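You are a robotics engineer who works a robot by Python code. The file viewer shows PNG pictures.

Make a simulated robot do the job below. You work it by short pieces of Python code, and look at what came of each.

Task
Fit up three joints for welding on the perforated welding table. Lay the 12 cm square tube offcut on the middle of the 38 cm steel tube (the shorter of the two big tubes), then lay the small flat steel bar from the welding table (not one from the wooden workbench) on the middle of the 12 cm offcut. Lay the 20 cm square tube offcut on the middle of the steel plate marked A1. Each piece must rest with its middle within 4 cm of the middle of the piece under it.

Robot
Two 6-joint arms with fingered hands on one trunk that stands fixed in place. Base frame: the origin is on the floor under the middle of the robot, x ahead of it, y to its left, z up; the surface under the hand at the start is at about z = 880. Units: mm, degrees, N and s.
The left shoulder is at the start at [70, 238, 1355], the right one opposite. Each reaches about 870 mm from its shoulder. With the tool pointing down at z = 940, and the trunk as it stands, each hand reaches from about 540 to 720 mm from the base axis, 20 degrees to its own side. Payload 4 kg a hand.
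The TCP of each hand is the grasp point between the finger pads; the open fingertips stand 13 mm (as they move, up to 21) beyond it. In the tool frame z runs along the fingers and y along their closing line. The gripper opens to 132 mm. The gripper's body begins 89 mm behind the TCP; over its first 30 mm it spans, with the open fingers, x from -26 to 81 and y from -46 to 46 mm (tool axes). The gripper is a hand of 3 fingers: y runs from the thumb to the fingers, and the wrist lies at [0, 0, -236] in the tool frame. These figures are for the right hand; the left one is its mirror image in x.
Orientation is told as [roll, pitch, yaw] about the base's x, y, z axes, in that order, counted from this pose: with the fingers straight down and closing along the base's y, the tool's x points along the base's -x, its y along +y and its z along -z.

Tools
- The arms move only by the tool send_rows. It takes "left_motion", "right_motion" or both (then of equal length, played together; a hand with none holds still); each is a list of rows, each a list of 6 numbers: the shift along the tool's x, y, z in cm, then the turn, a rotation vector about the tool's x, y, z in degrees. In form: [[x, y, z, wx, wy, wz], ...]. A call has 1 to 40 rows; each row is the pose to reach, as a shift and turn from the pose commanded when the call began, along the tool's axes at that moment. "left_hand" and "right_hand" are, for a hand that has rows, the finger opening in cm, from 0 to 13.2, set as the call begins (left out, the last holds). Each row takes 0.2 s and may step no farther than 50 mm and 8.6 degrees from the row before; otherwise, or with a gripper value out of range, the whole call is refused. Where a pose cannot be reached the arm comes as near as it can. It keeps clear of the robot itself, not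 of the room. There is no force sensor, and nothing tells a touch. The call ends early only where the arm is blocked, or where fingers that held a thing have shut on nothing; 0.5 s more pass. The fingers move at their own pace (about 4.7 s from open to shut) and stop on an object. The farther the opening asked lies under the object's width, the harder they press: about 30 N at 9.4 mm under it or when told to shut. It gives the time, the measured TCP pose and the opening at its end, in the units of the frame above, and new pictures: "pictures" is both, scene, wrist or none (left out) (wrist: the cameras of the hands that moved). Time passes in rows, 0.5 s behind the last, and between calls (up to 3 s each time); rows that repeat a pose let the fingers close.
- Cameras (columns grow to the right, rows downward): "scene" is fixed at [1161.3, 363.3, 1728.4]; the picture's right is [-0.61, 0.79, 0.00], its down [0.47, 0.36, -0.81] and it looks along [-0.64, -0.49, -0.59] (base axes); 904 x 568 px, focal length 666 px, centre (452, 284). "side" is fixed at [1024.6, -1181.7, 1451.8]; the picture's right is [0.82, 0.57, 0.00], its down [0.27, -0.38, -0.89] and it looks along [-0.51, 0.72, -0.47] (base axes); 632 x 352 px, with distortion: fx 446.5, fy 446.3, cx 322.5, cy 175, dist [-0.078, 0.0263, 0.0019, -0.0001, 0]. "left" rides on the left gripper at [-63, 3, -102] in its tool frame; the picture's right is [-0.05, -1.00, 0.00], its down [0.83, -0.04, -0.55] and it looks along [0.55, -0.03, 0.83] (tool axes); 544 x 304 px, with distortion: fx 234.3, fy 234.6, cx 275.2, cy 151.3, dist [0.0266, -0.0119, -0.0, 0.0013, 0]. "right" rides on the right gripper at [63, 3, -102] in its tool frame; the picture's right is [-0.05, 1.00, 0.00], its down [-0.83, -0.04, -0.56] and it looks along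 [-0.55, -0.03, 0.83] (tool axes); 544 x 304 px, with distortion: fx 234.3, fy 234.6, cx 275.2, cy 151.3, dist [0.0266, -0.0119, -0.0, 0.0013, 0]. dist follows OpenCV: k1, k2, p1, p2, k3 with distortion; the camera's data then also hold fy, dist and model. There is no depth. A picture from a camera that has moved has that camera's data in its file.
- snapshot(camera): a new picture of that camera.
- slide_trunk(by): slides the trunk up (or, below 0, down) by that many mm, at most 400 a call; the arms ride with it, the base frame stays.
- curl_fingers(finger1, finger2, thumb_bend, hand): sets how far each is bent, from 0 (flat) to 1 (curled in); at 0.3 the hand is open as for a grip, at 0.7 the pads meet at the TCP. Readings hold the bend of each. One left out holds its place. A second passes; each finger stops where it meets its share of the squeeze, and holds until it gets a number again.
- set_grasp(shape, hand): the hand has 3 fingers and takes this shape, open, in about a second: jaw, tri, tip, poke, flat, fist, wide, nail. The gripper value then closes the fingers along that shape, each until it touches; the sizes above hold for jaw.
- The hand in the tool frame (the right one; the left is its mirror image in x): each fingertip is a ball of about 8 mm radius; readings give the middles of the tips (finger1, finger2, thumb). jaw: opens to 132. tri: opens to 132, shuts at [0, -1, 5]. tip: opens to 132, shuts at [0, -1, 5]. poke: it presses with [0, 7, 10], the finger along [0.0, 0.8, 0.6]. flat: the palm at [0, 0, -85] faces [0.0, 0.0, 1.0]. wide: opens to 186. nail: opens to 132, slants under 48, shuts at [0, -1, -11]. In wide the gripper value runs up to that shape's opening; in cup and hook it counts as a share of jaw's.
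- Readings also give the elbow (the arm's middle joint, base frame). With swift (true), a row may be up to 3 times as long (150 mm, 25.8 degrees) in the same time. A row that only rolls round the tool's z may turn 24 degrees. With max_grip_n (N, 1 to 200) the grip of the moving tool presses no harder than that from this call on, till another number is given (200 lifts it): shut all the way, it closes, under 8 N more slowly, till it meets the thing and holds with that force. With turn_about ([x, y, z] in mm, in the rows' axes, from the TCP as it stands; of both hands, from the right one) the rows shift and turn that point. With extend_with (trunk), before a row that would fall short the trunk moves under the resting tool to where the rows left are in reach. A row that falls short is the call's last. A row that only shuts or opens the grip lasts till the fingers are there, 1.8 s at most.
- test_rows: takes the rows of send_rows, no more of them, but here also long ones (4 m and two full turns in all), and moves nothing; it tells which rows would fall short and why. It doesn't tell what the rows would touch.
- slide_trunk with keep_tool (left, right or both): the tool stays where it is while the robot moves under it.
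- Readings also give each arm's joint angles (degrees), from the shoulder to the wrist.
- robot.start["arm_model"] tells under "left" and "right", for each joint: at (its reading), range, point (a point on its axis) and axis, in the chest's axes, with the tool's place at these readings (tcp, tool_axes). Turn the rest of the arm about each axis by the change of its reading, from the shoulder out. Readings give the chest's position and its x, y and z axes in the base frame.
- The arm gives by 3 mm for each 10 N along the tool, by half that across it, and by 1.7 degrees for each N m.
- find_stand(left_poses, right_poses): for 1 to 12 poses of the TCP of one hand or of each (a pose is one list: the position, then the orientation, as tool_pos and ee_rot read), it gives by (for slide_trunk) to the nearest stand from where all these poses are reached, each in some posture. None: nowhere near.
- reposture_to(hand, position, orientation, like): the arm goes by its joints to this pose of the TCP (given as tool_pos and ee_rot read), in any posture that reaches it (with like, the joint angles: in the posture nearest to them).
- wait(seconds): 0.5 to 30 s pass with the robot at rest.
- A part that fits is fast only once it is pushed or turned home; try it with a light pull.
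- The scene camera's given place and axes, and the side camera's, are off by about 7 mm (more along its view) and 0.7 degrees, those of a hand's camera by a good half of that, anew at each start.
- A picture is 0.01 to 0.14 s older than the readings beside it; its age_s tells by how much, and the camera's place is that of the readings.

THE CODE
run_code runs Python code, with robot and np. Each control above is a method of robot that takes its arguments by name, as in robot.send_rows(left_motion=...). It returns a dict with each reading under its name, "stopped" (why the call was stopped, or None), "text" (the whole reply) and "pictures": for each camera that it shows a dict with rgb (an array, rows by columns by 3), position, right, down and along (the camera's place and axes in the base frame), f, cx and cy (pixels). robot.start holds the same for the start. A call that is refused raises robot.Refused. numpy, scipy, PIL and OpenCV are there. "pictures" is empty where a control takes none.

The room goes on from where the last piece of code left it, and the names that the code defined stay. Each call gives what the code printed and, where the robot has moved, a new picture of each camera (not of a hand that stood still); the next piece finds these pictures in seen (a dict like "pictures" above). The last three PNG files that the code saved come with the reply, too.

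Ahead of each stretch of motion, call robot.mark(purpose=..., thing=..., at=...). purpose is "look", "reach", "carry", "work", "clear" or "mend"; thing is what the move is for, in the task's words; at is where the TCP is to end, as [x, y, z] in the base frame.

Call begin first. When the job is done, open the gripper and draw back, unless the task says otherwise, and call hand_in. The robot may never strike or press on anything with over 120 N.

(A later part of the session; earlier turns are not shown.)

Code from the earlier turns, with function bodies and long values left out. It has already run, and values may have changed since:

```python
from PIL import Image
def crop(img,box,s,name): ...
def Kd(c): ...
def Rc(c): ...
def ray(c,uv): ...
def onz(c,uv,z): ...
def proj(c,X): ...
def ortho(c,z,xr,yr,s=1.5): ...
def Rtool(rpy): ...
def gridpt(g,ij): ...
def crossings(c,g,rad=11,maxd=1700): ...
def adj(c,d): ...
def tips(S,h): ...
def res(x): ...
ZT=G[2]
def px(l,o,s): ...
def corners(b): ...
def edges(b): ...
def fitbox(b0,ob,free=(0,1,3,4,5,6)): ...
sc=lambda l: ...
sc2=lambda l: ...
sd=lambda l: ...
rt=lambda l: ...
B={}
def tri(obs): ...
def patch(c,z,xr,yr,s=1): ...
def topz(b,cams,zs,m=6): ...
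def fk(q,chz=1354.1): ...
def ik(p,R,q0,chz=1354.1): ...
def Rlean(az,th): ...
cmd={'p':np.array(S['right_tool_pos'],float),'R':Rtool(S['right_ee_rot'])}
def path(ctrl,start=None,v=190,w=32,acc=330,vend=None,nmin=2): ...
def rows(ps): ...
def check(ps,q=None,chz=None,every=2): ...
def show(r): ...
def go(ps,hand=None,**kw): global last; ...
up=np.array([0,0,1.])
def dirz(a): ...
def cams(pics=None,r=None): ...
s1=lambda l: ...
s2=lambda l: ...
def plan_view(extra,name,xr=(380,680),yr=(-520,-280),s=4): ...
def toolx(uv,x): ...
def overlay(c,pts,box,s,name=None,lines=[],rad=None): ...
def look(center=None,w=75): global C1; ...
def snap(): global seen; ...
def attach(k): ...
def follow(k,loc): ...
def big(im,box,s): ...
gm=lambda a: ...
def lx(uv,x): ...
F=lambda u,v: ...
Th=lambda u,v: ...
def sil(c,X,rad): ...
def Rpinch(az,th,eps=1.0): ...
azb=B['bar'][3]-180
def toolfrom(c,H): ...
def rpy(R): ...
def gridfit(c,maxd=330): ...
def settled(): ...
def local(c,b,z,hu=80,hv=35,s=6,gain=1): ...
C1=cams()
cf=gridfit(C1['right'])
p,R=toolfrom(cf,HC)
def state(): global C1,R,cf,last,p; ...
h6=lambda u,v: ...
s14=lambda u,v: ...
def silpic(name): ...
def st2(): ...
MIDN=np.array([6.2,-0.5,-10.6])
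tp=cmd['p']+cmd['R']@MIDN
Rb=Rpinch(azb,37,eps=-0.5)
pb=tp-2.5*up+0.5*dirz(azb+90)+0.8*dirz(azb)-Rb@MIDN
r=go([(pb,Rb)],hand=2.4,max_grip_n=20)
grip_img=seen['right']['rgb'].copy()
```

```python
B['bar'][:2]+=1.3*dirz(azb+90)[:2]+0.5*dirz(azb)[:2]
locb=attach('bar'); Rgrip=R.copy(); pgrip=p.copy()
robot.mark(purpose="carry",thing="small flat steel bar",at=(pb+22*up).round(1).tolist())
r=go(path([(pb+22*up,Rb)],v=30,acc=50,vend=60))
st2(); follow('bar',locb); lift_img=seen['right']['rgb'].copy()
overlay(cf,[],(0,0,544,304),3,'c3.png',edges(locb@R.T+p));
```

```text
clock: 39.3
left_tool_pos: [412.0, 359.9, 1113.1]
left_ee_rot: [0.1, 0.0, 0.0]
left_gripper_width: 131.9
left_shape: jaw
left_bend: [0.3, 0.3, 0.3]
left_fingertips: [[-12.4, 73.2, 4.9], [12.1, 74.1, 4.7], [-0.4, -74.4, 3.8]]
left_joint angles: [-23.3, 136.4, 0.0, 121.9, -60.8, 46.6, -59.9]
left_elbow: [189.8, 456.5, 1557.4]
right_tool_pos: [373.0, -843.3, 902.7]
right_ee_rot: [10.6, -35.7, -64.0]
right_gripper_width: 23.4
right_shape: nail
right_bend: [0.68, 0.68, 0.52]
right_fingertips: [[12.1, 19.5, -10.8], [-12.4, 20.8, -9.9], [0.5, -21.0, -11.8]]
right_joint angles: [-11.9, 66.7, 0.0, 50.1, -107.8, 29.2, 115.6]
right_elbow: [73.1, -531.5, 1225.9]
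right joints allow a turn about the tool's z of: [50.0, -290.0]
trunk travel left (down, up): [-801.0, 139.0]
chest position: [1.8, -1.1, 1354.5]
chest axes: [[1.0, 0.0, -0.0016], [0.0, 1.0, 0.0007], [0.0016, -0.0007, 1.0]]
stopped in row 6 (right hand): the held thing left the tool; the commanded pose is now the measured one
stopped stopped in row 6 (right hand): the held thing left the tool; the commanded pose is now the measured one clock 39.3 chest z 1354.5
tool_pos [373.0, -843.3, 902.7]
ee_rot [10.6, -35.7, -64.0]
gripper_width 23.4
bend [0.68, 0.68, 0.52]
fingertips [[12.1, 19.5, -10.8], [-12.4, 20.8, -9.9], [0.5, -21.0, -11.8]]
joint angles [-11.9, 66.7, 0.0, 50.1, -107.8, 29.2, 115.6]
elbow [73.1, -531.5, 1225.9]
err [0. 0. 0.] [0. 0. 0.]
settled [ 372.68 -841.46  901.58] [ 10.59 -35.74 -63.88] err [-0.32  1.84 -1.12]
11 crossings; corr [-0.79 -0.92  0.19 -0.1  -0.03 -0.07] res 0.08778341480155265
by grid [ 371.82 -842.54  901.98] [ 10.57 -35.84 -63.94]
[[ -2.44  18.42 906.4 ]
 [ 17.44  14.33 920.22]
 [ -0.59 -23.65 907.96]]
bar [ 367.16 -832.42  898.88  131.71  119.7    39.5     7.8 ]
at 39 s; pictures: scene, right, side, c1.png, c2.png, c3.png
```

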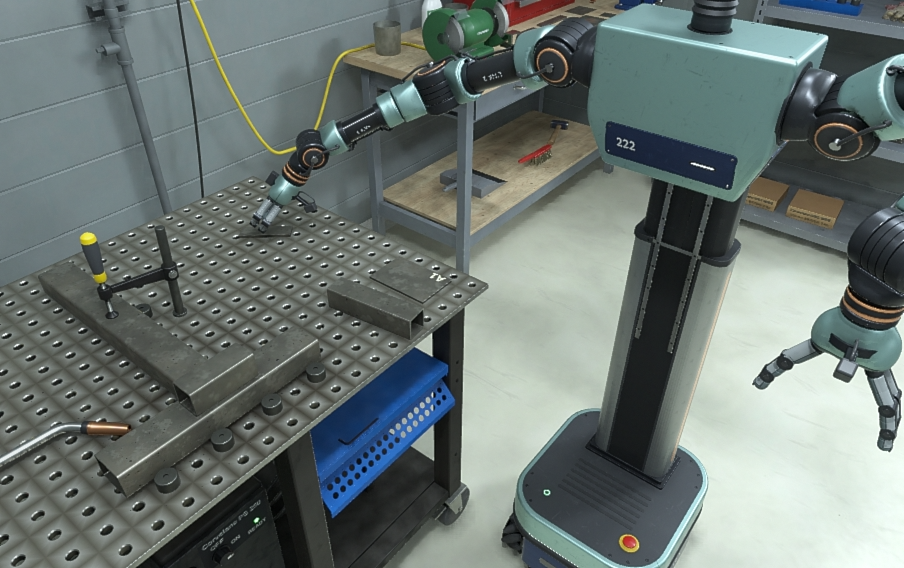

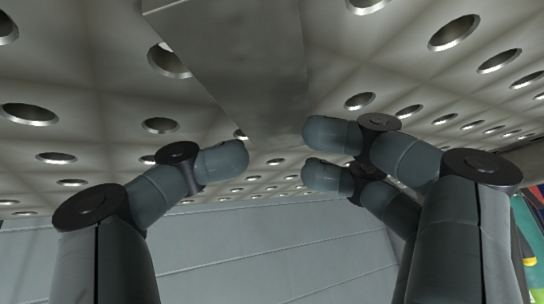

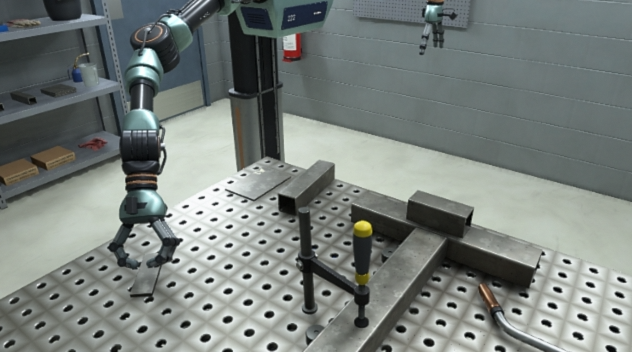

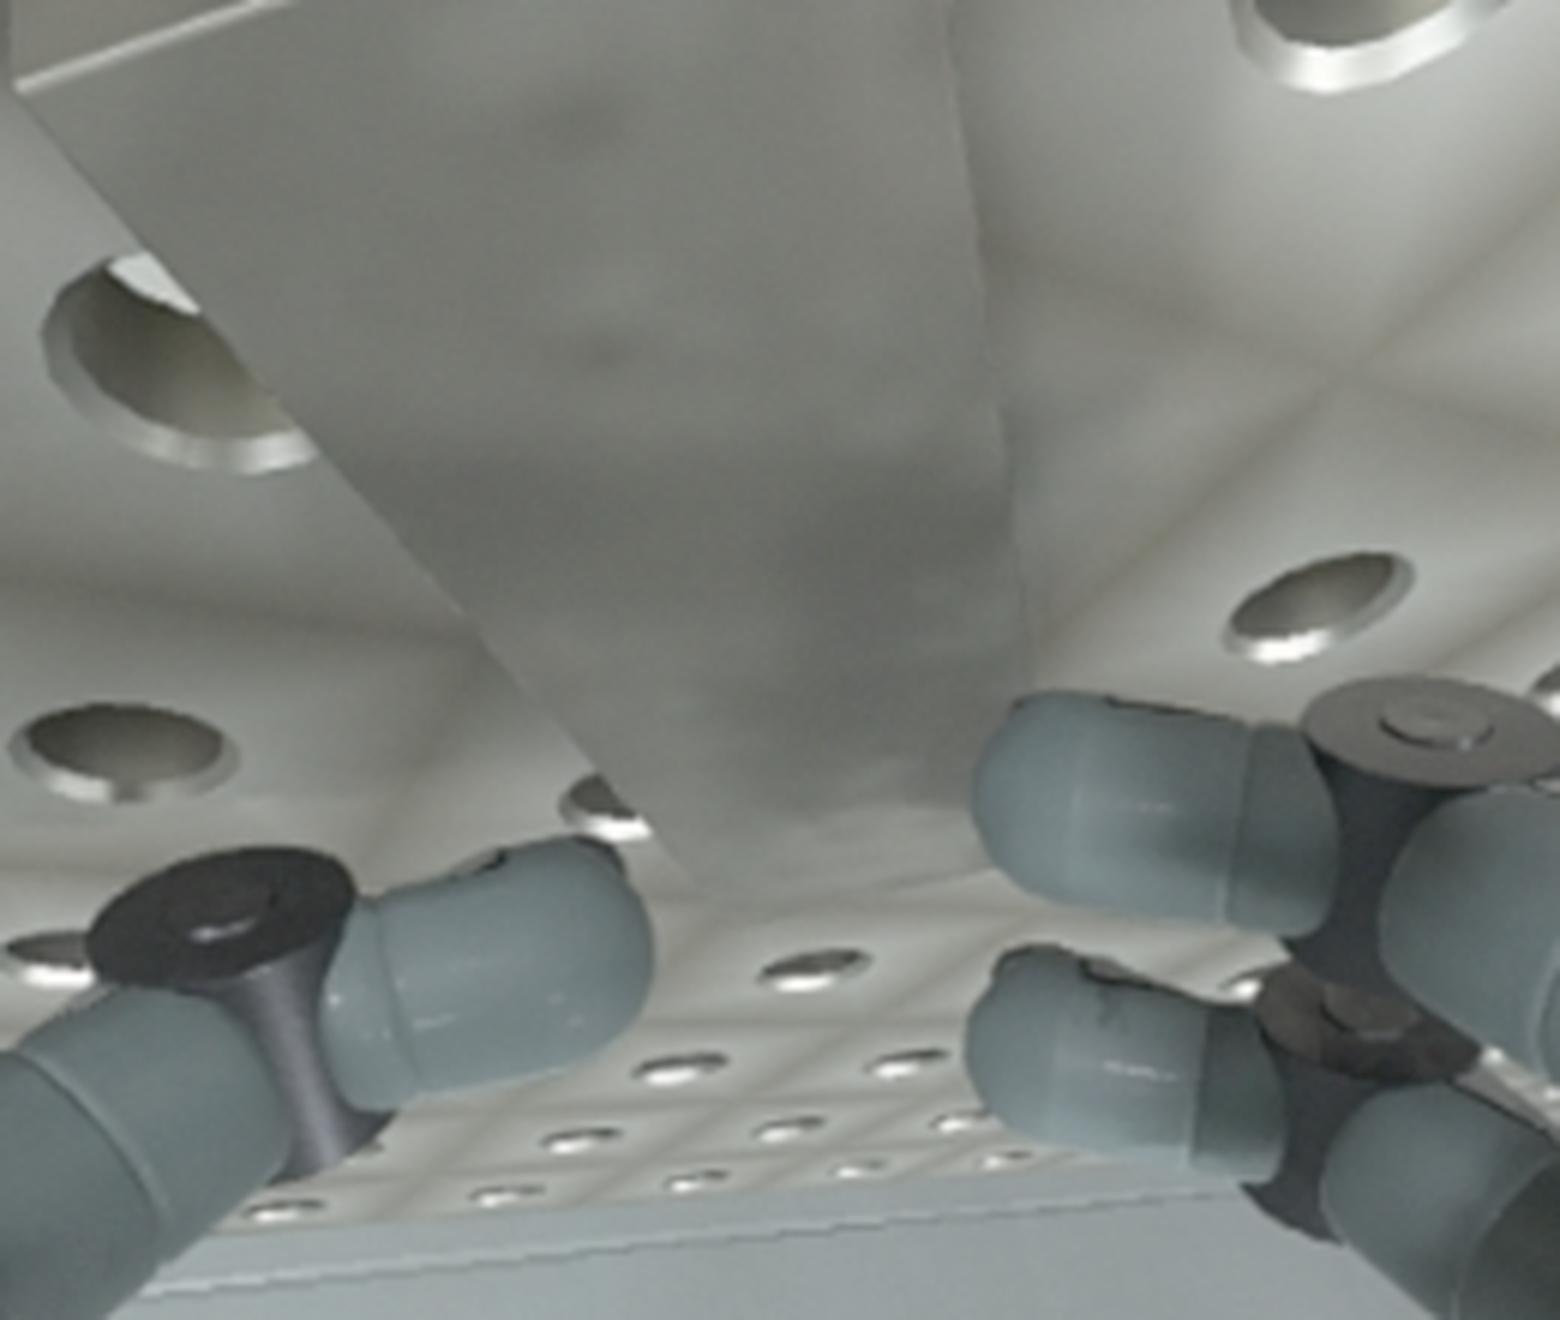

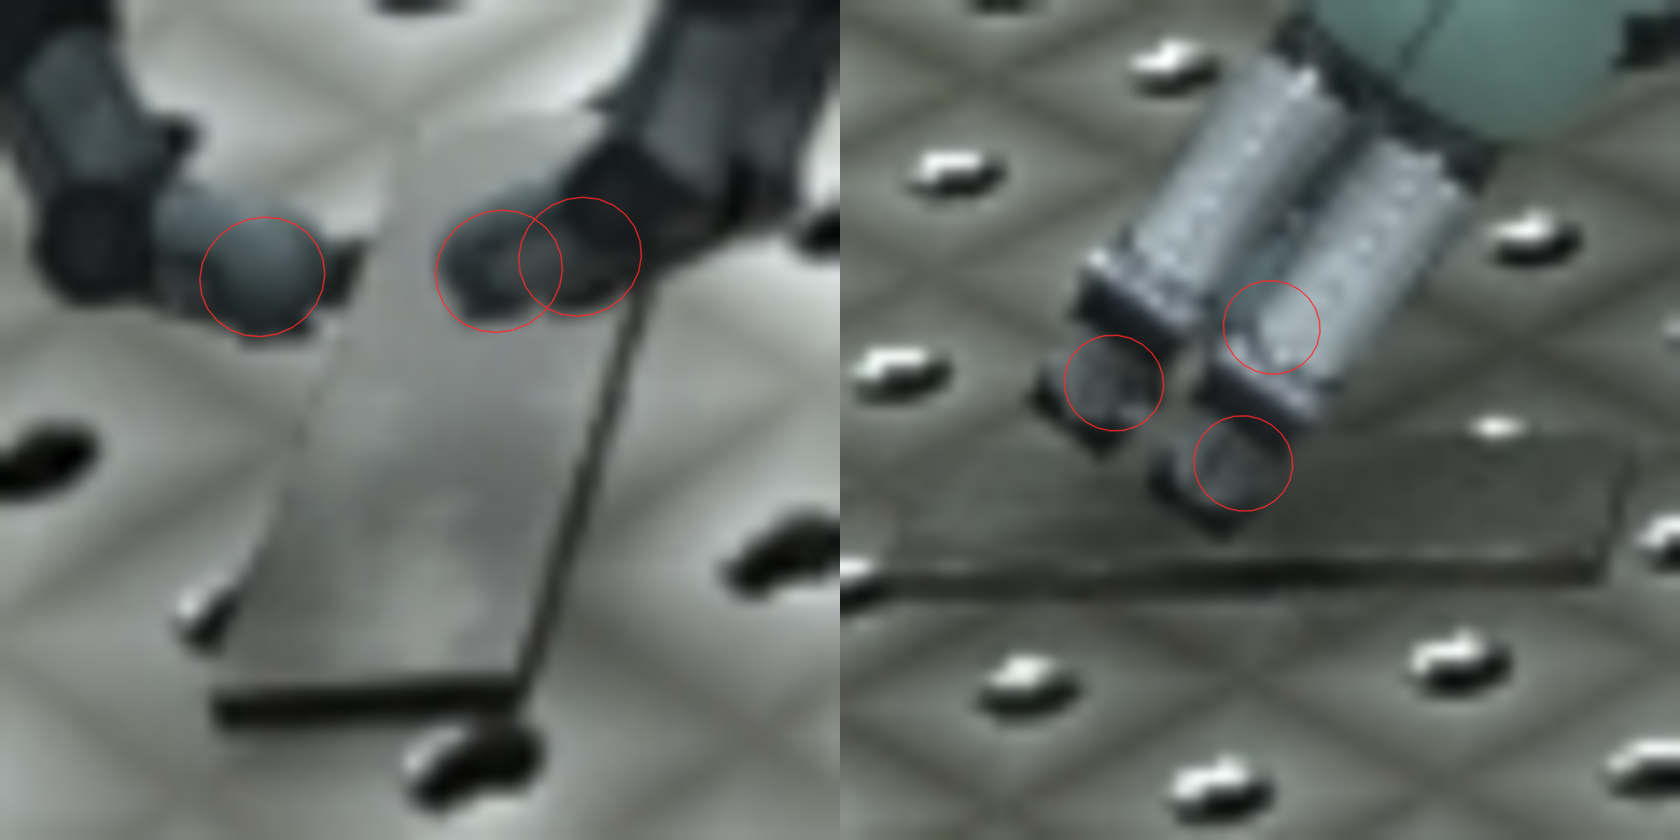

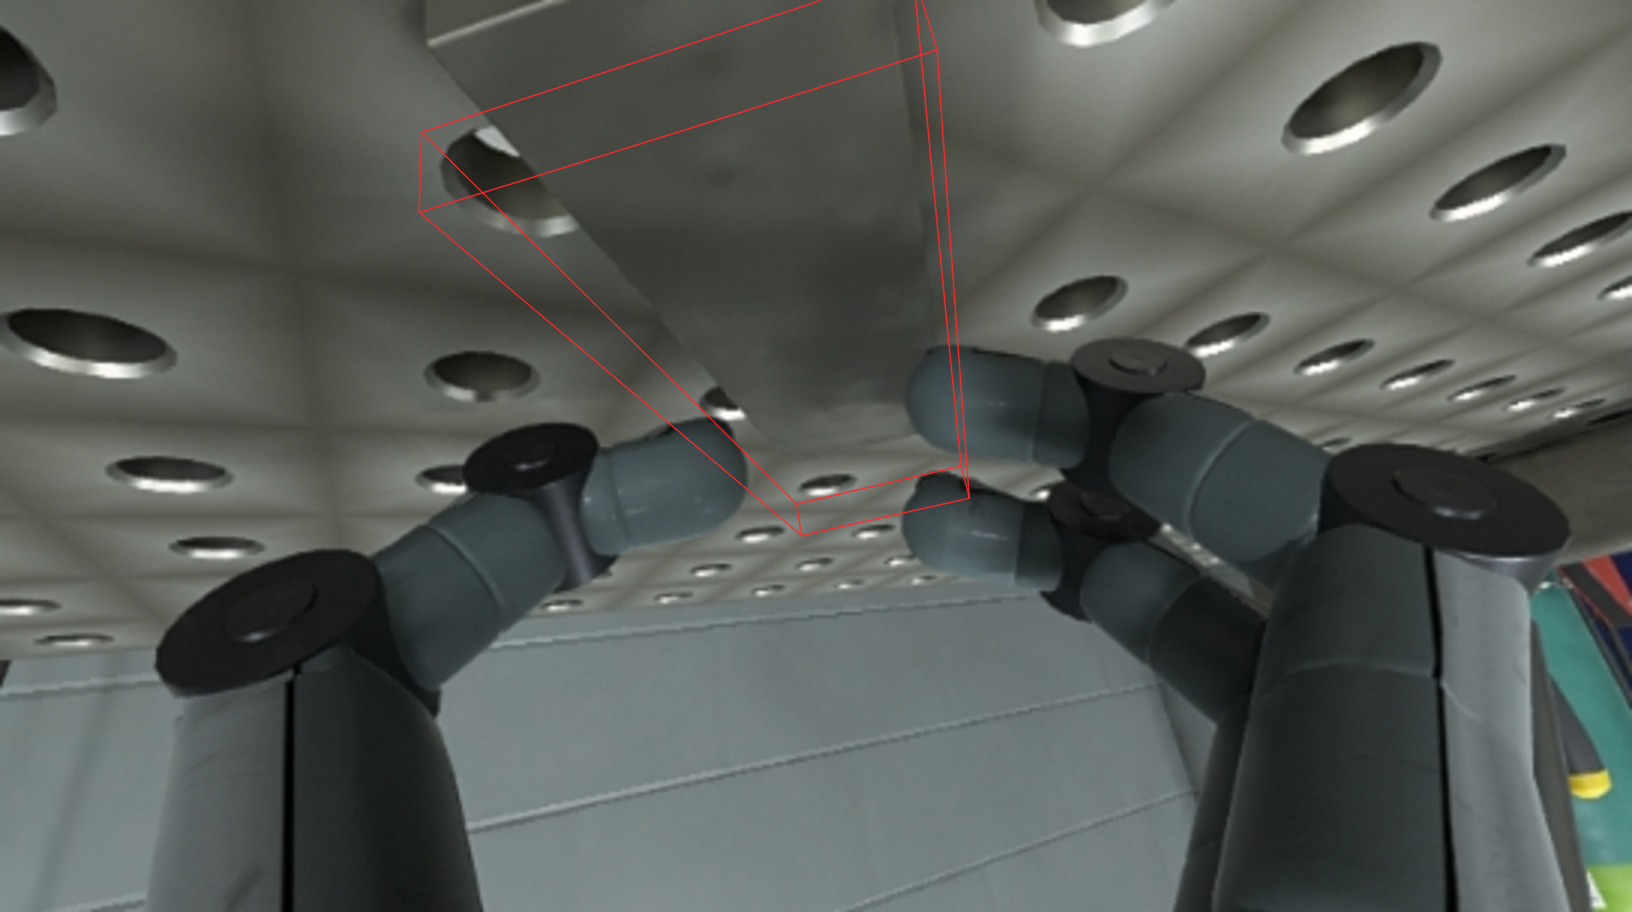

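```python
B['bar'][2]=ZT
Image.fromarray(np.hstack([local(c,B['bar'],888.5,gain=g) for c,g in((cf,2.2),(C1['side'],1.2),(C1['scene'],1.8))])).save('c0.png')
pb=pb+1.0*dirz(azb)+0.8*dirz(azb+90)
robot.mark(purpose="mend",thing="small flat steel bar",at=pb.round(1).tolist())
r=go(path([(pb+12*up,Rb),(pb,Rb)],v=16,acc=14,vend=20),hand=4.5,max_grip_n=200)
st2()
Image.fromarray(np.hstack([local(c,B['bar'],888.5,gain=g) for c,g in((cf,2.2),(C1['side'],1.2),(C1['scene'],1.8))])).save('c3.png')
```

```text
stopped None clock 41.4 chest z 1354.4
tool_pos [377.2, -843.9, 884.4]
ee_rot [10.4, -36.0, -63.8]
gripper_width 44.0
bend [0.6, 0.6, 0.42]
fingertips [[12.2, 30.4, -10.4], [-12.1, 30.7, -11.2], [0.7, -31.0, -13.0]]
joint angles [-3.3, 61.8, 0.0, 43.2, -110.6, 30.2, 108.4]
elbow [92.2, -518.0, 1203.5]
err [ 1.34 -0.44  4.03] [-0.3   0.11 -0.2 ]
settled [ 377.04 -843.41  884.26] [ 10.25 -36.08 -63.79] err [1.18 0.05 3.89]
11 crossings; corr [-0.35 -0.87 -0.2   0.04  0.1  -0.06] res 0.062360822028566076
by grid [ 376.51 -844.31  883.9 ] [ 10.17 -36.   -63.81]
[[  4.31  31.21 889.35]
 [ 22.81  26.21 904.31]
 [  1.6  -31.25 889.41]]
at 41 s; pictures: scene, right, side, c1.png, c2.png, c3.png
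```

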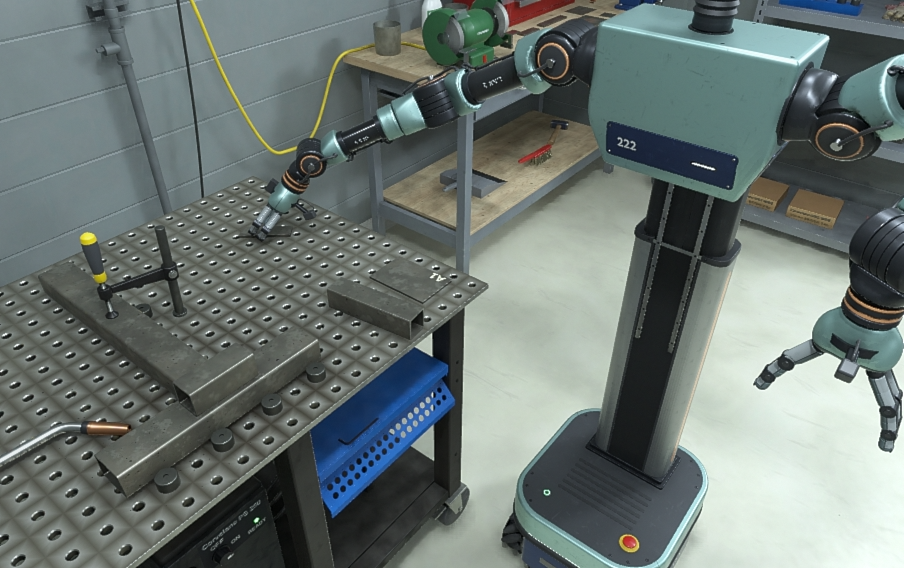

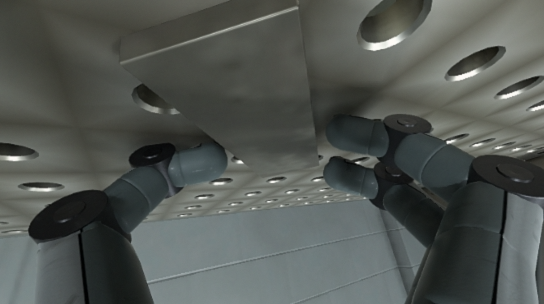

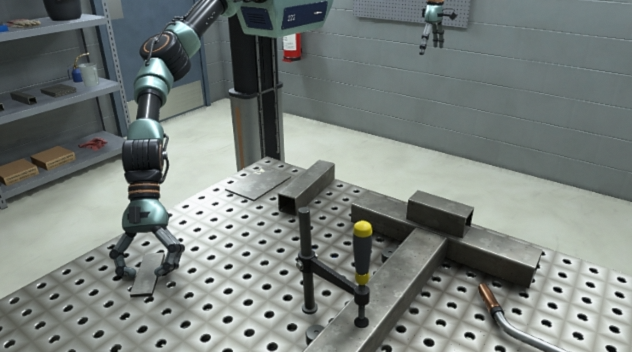

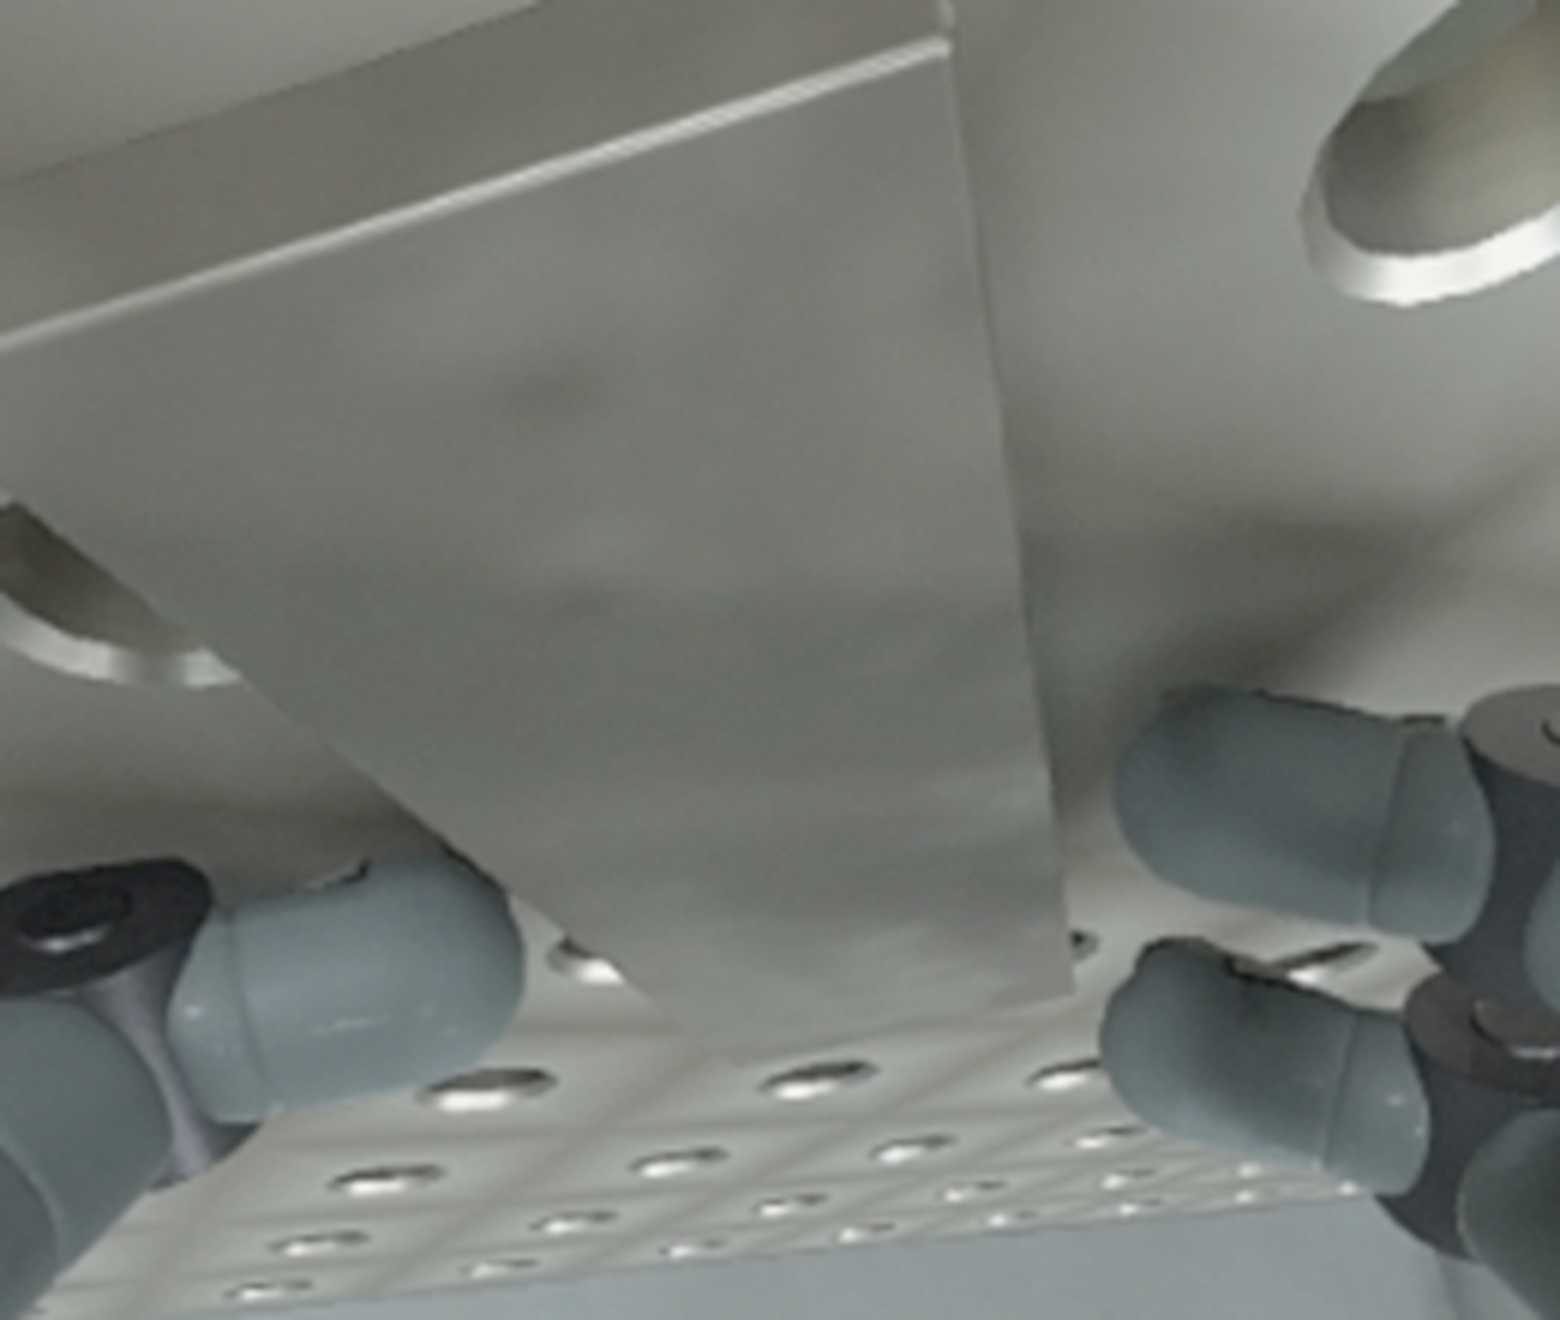

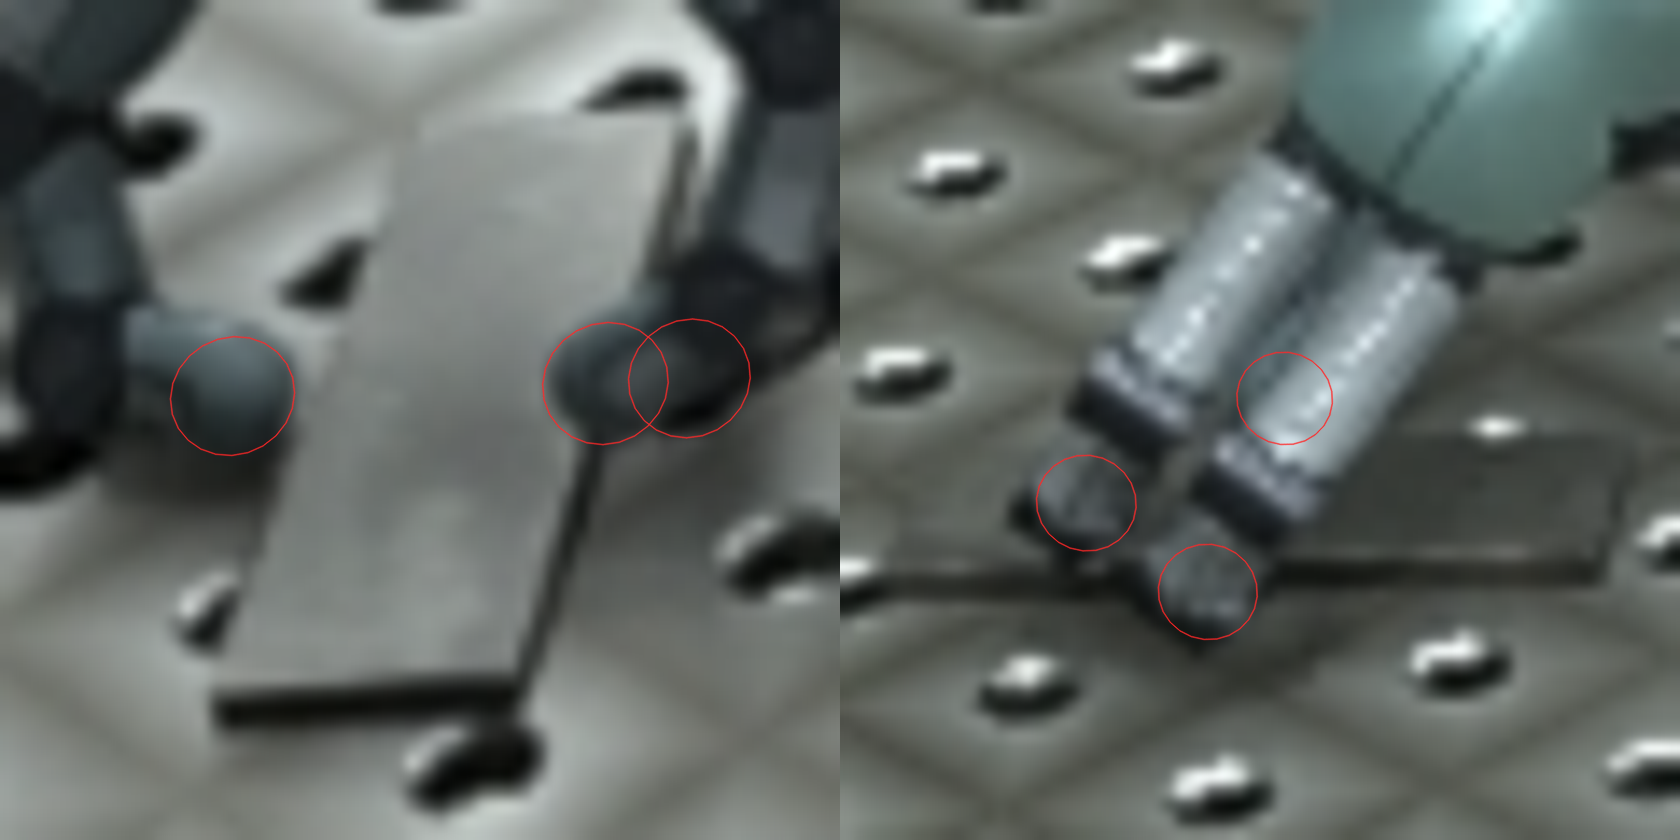

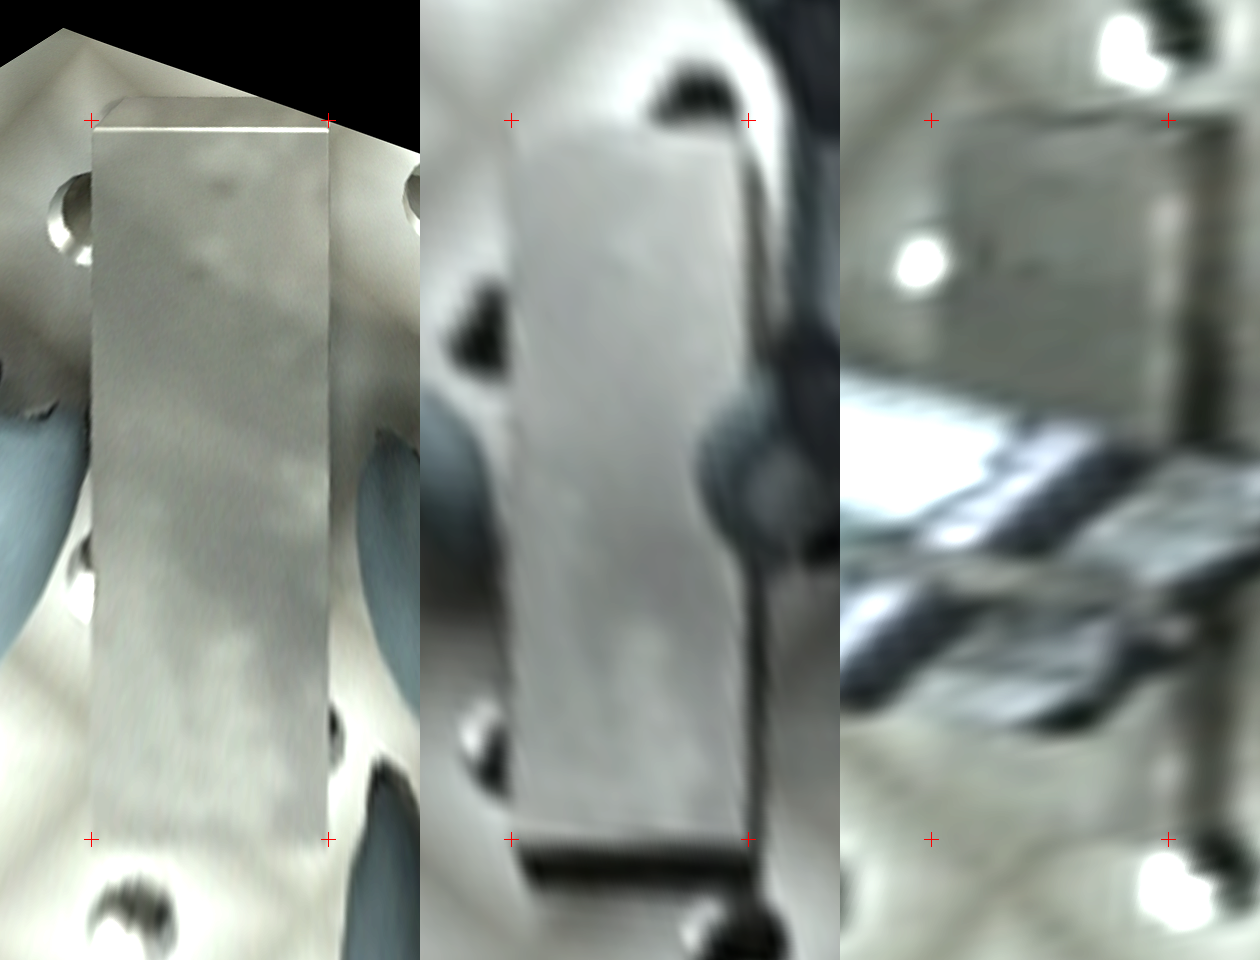

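```python
B['bar'][:2]+=1.0*dirz(azb)[:2]
pb=pb-1.5*dirz(azb)
r=go([(pb,Rb)]*8,hand=0)
st2(); grip_img2=seen['right']['rgb'].copy()
Image.fromarray(gm(np.vstack([big(grip_img,(20,90,544,240),3),big(grip_img2,(20,90,544,240),3)]))).save('c3.png')
```

```text
stopped None clock 43.4 chest z 1354.3
tool_pos [377.5, -843.4, 884.1]
ee_rot [10.4, -35.9, -63.8]
gripper_width 23.5
bend [0.64, 0.76, 0.45]
fingertips [[11.9, 26.5, -10.0], [-11.9, 6.0, -12.3], [1.4, -26.3, -13.3]]
joint angles [-4.5, 62.1, 0.0, 44.1, -110.3, 30.0, 109.2]
elbow [87.2, -521.0, 1203.7]
err [ 2.64 -1.06  3.73] [-0.21  0.16 -0.19]
settled [ 377.2  -840.97  884.22] [ 10.39 -35.88 -63.72] err [2.34 1.37 3.85]
9 crossings; corr [-1.22 -1.73 -0.92 -0.13  0.01 -0.01] res 0.06526933022388448
by grid [ 375.95 -842.81  883.49] [ 10.31 -35.99 -63.68]
[[  1.54  27.88 888.29]
 [ 15.41   2.69 901.14]
 [ -0.76 -25.99 889.45]]
at 43 s; pictures: scene, right, side, c1.png, c2.png, c3.png
```

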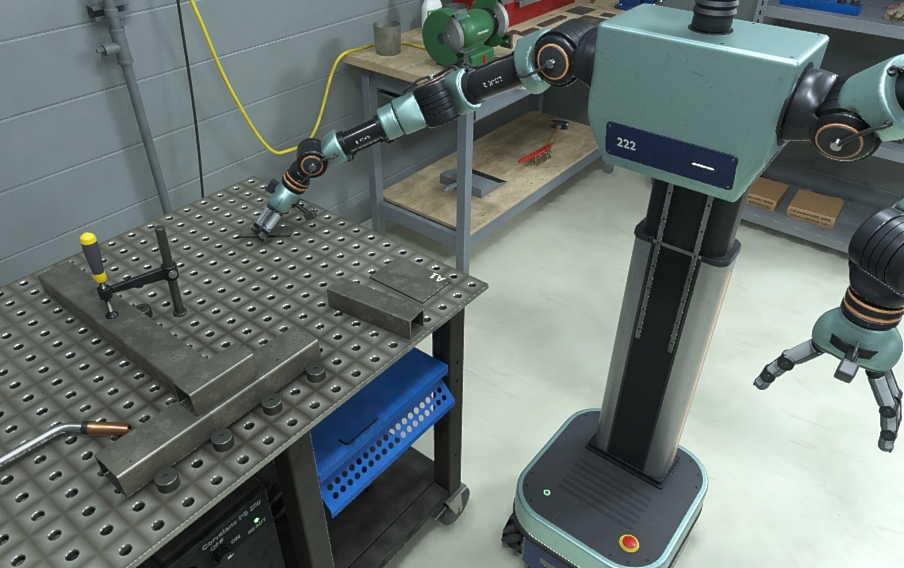

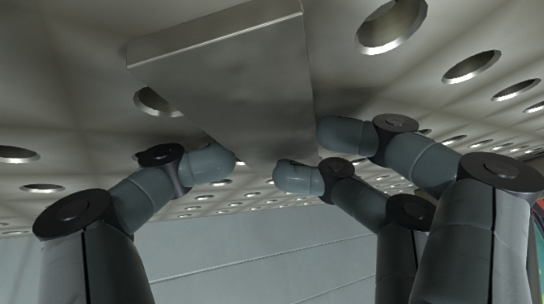

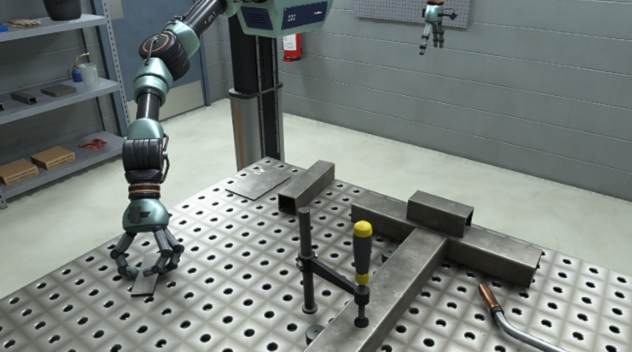

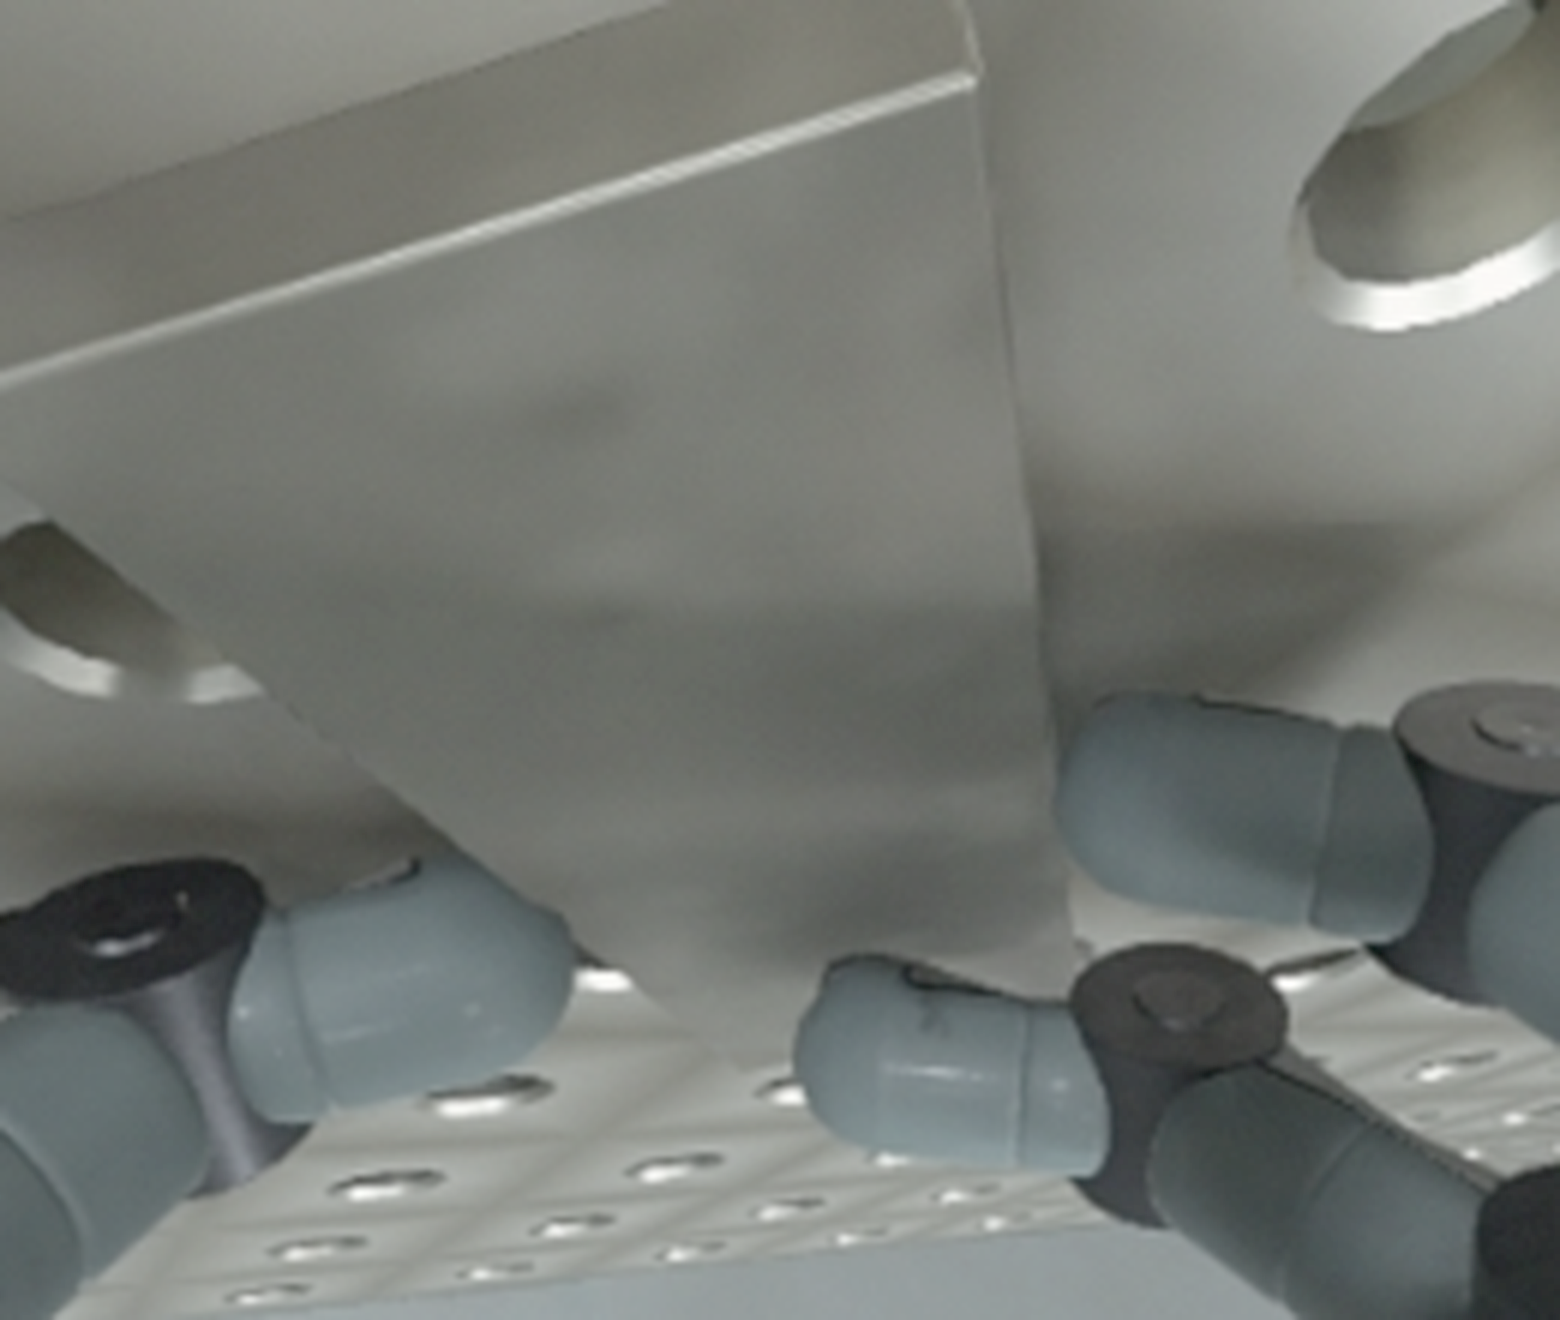

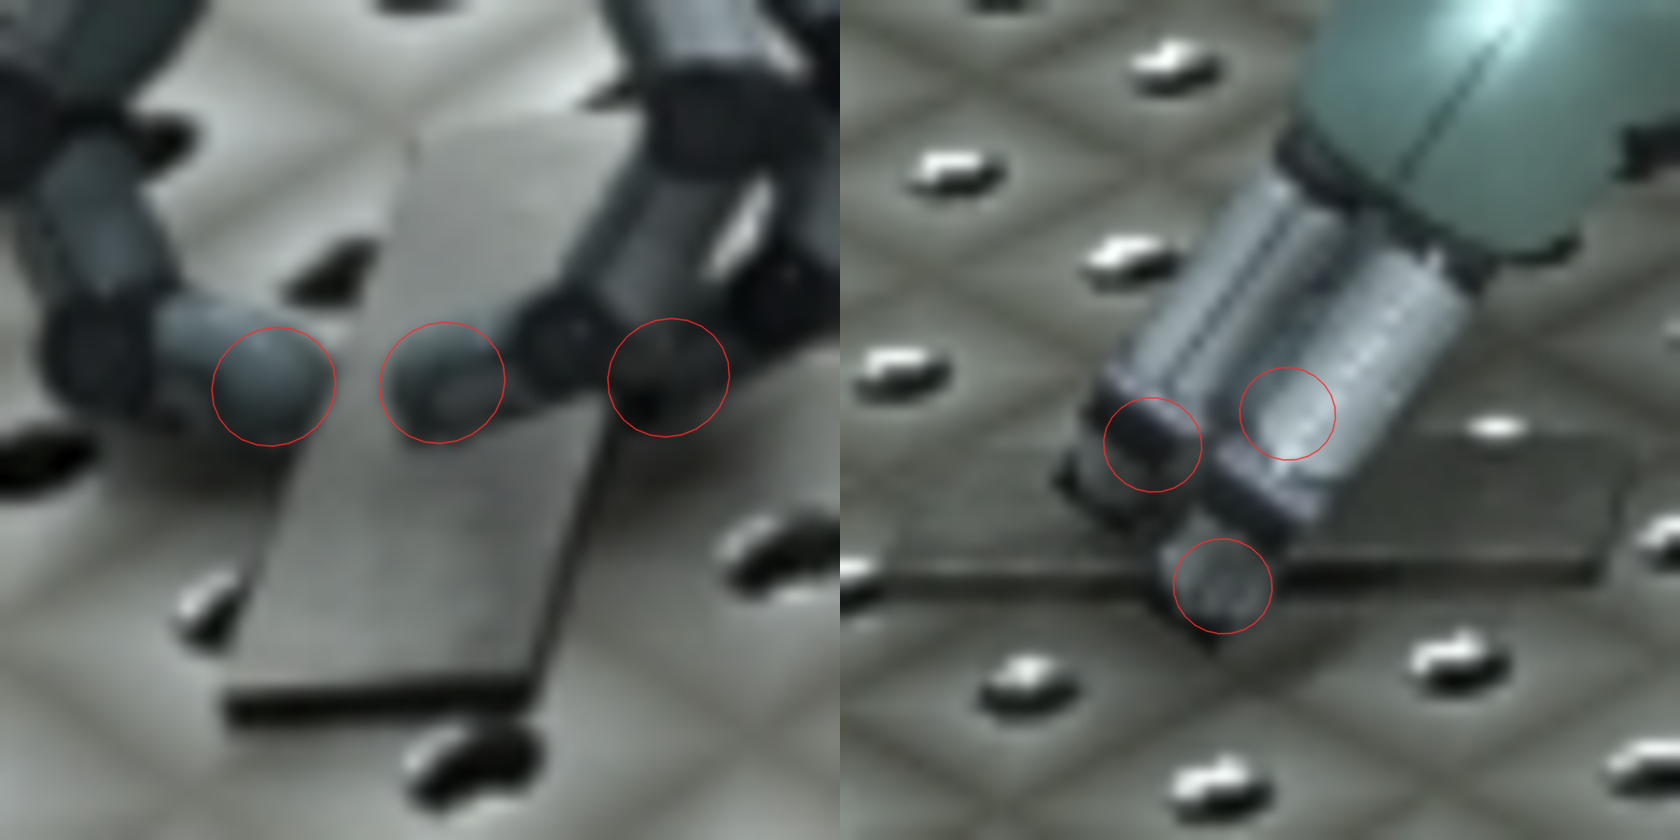

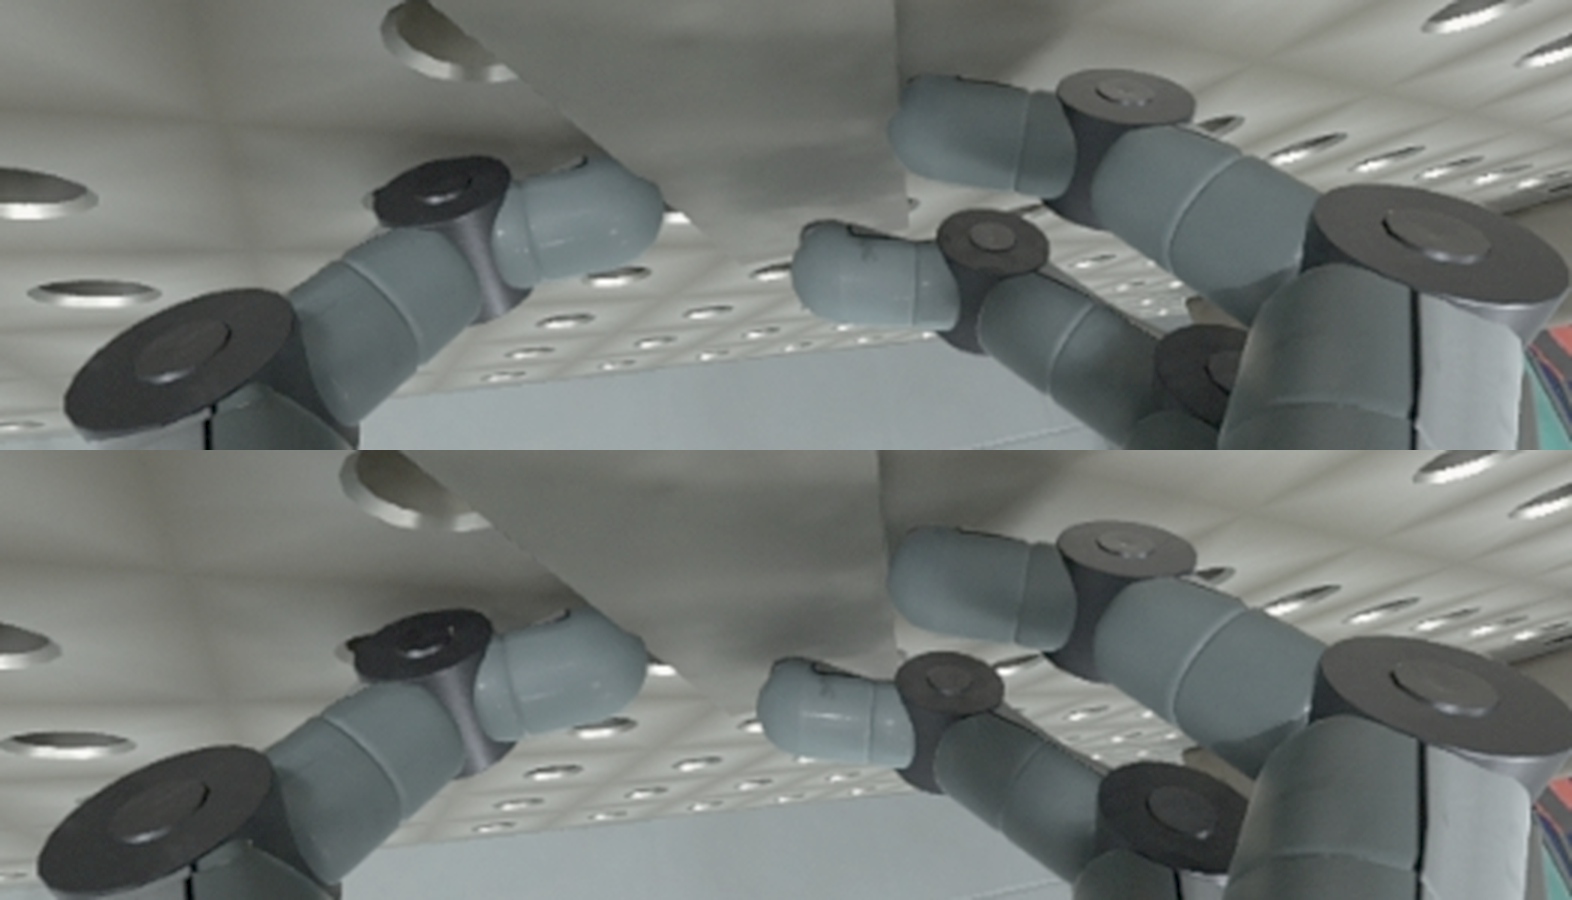

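```python
r=robot.wait(seconds=1.0); last=r; show(r)
st2(); grip_img3=seen['right']['rgb'].copy()
Image.fromarray(gm(np.vstack([big(grip_img2,(20,90,544,240),3),big(grip_img3,(20,90,544,240),3)]))).save('c3.png')
```

```text
stopped None clock 44.4 chest z 1355.0
tool_pos [374.8, -843.2, 884.6]
ee_rot [10.6, -35.9, -63.7]
gripper_width 14.1
bend [0.61, 0.83, 0.51]
fingertips [[11.7, 28.9, -10.2], [-11.7, -8.0, -17.9], [0.0, -20.9, -11.9]]
joint angles [-4.5, 62.2, 0.0, 44.0, -109.8, 30.0, 108.8]
elbow [87.2, -521.0, 1203.7]
err [-0.06 -0.86  4.23] [-0.14  0.01  0.02]
settled [ 374.34 -842.23  883.59] [ 10.55 -35.85 -63.84] err [-0.52  0.11  3.22]
7 crossings; corr [ 0.13 -0.34  0.19 -0.06  0.04 -0.  ] res 0.02611353997573454
by grid [ 374.44 -842.62  883.83] [ 10.48 -35.89 -63.8 ]
[[  0.83  29.16 889.36]
 [  8.49 -12.09 903.77]
 [  0.9  -22.01 890.23]]
at 44 s; pictures: scene, right, side, c1.png, c2.png, c3.png
```

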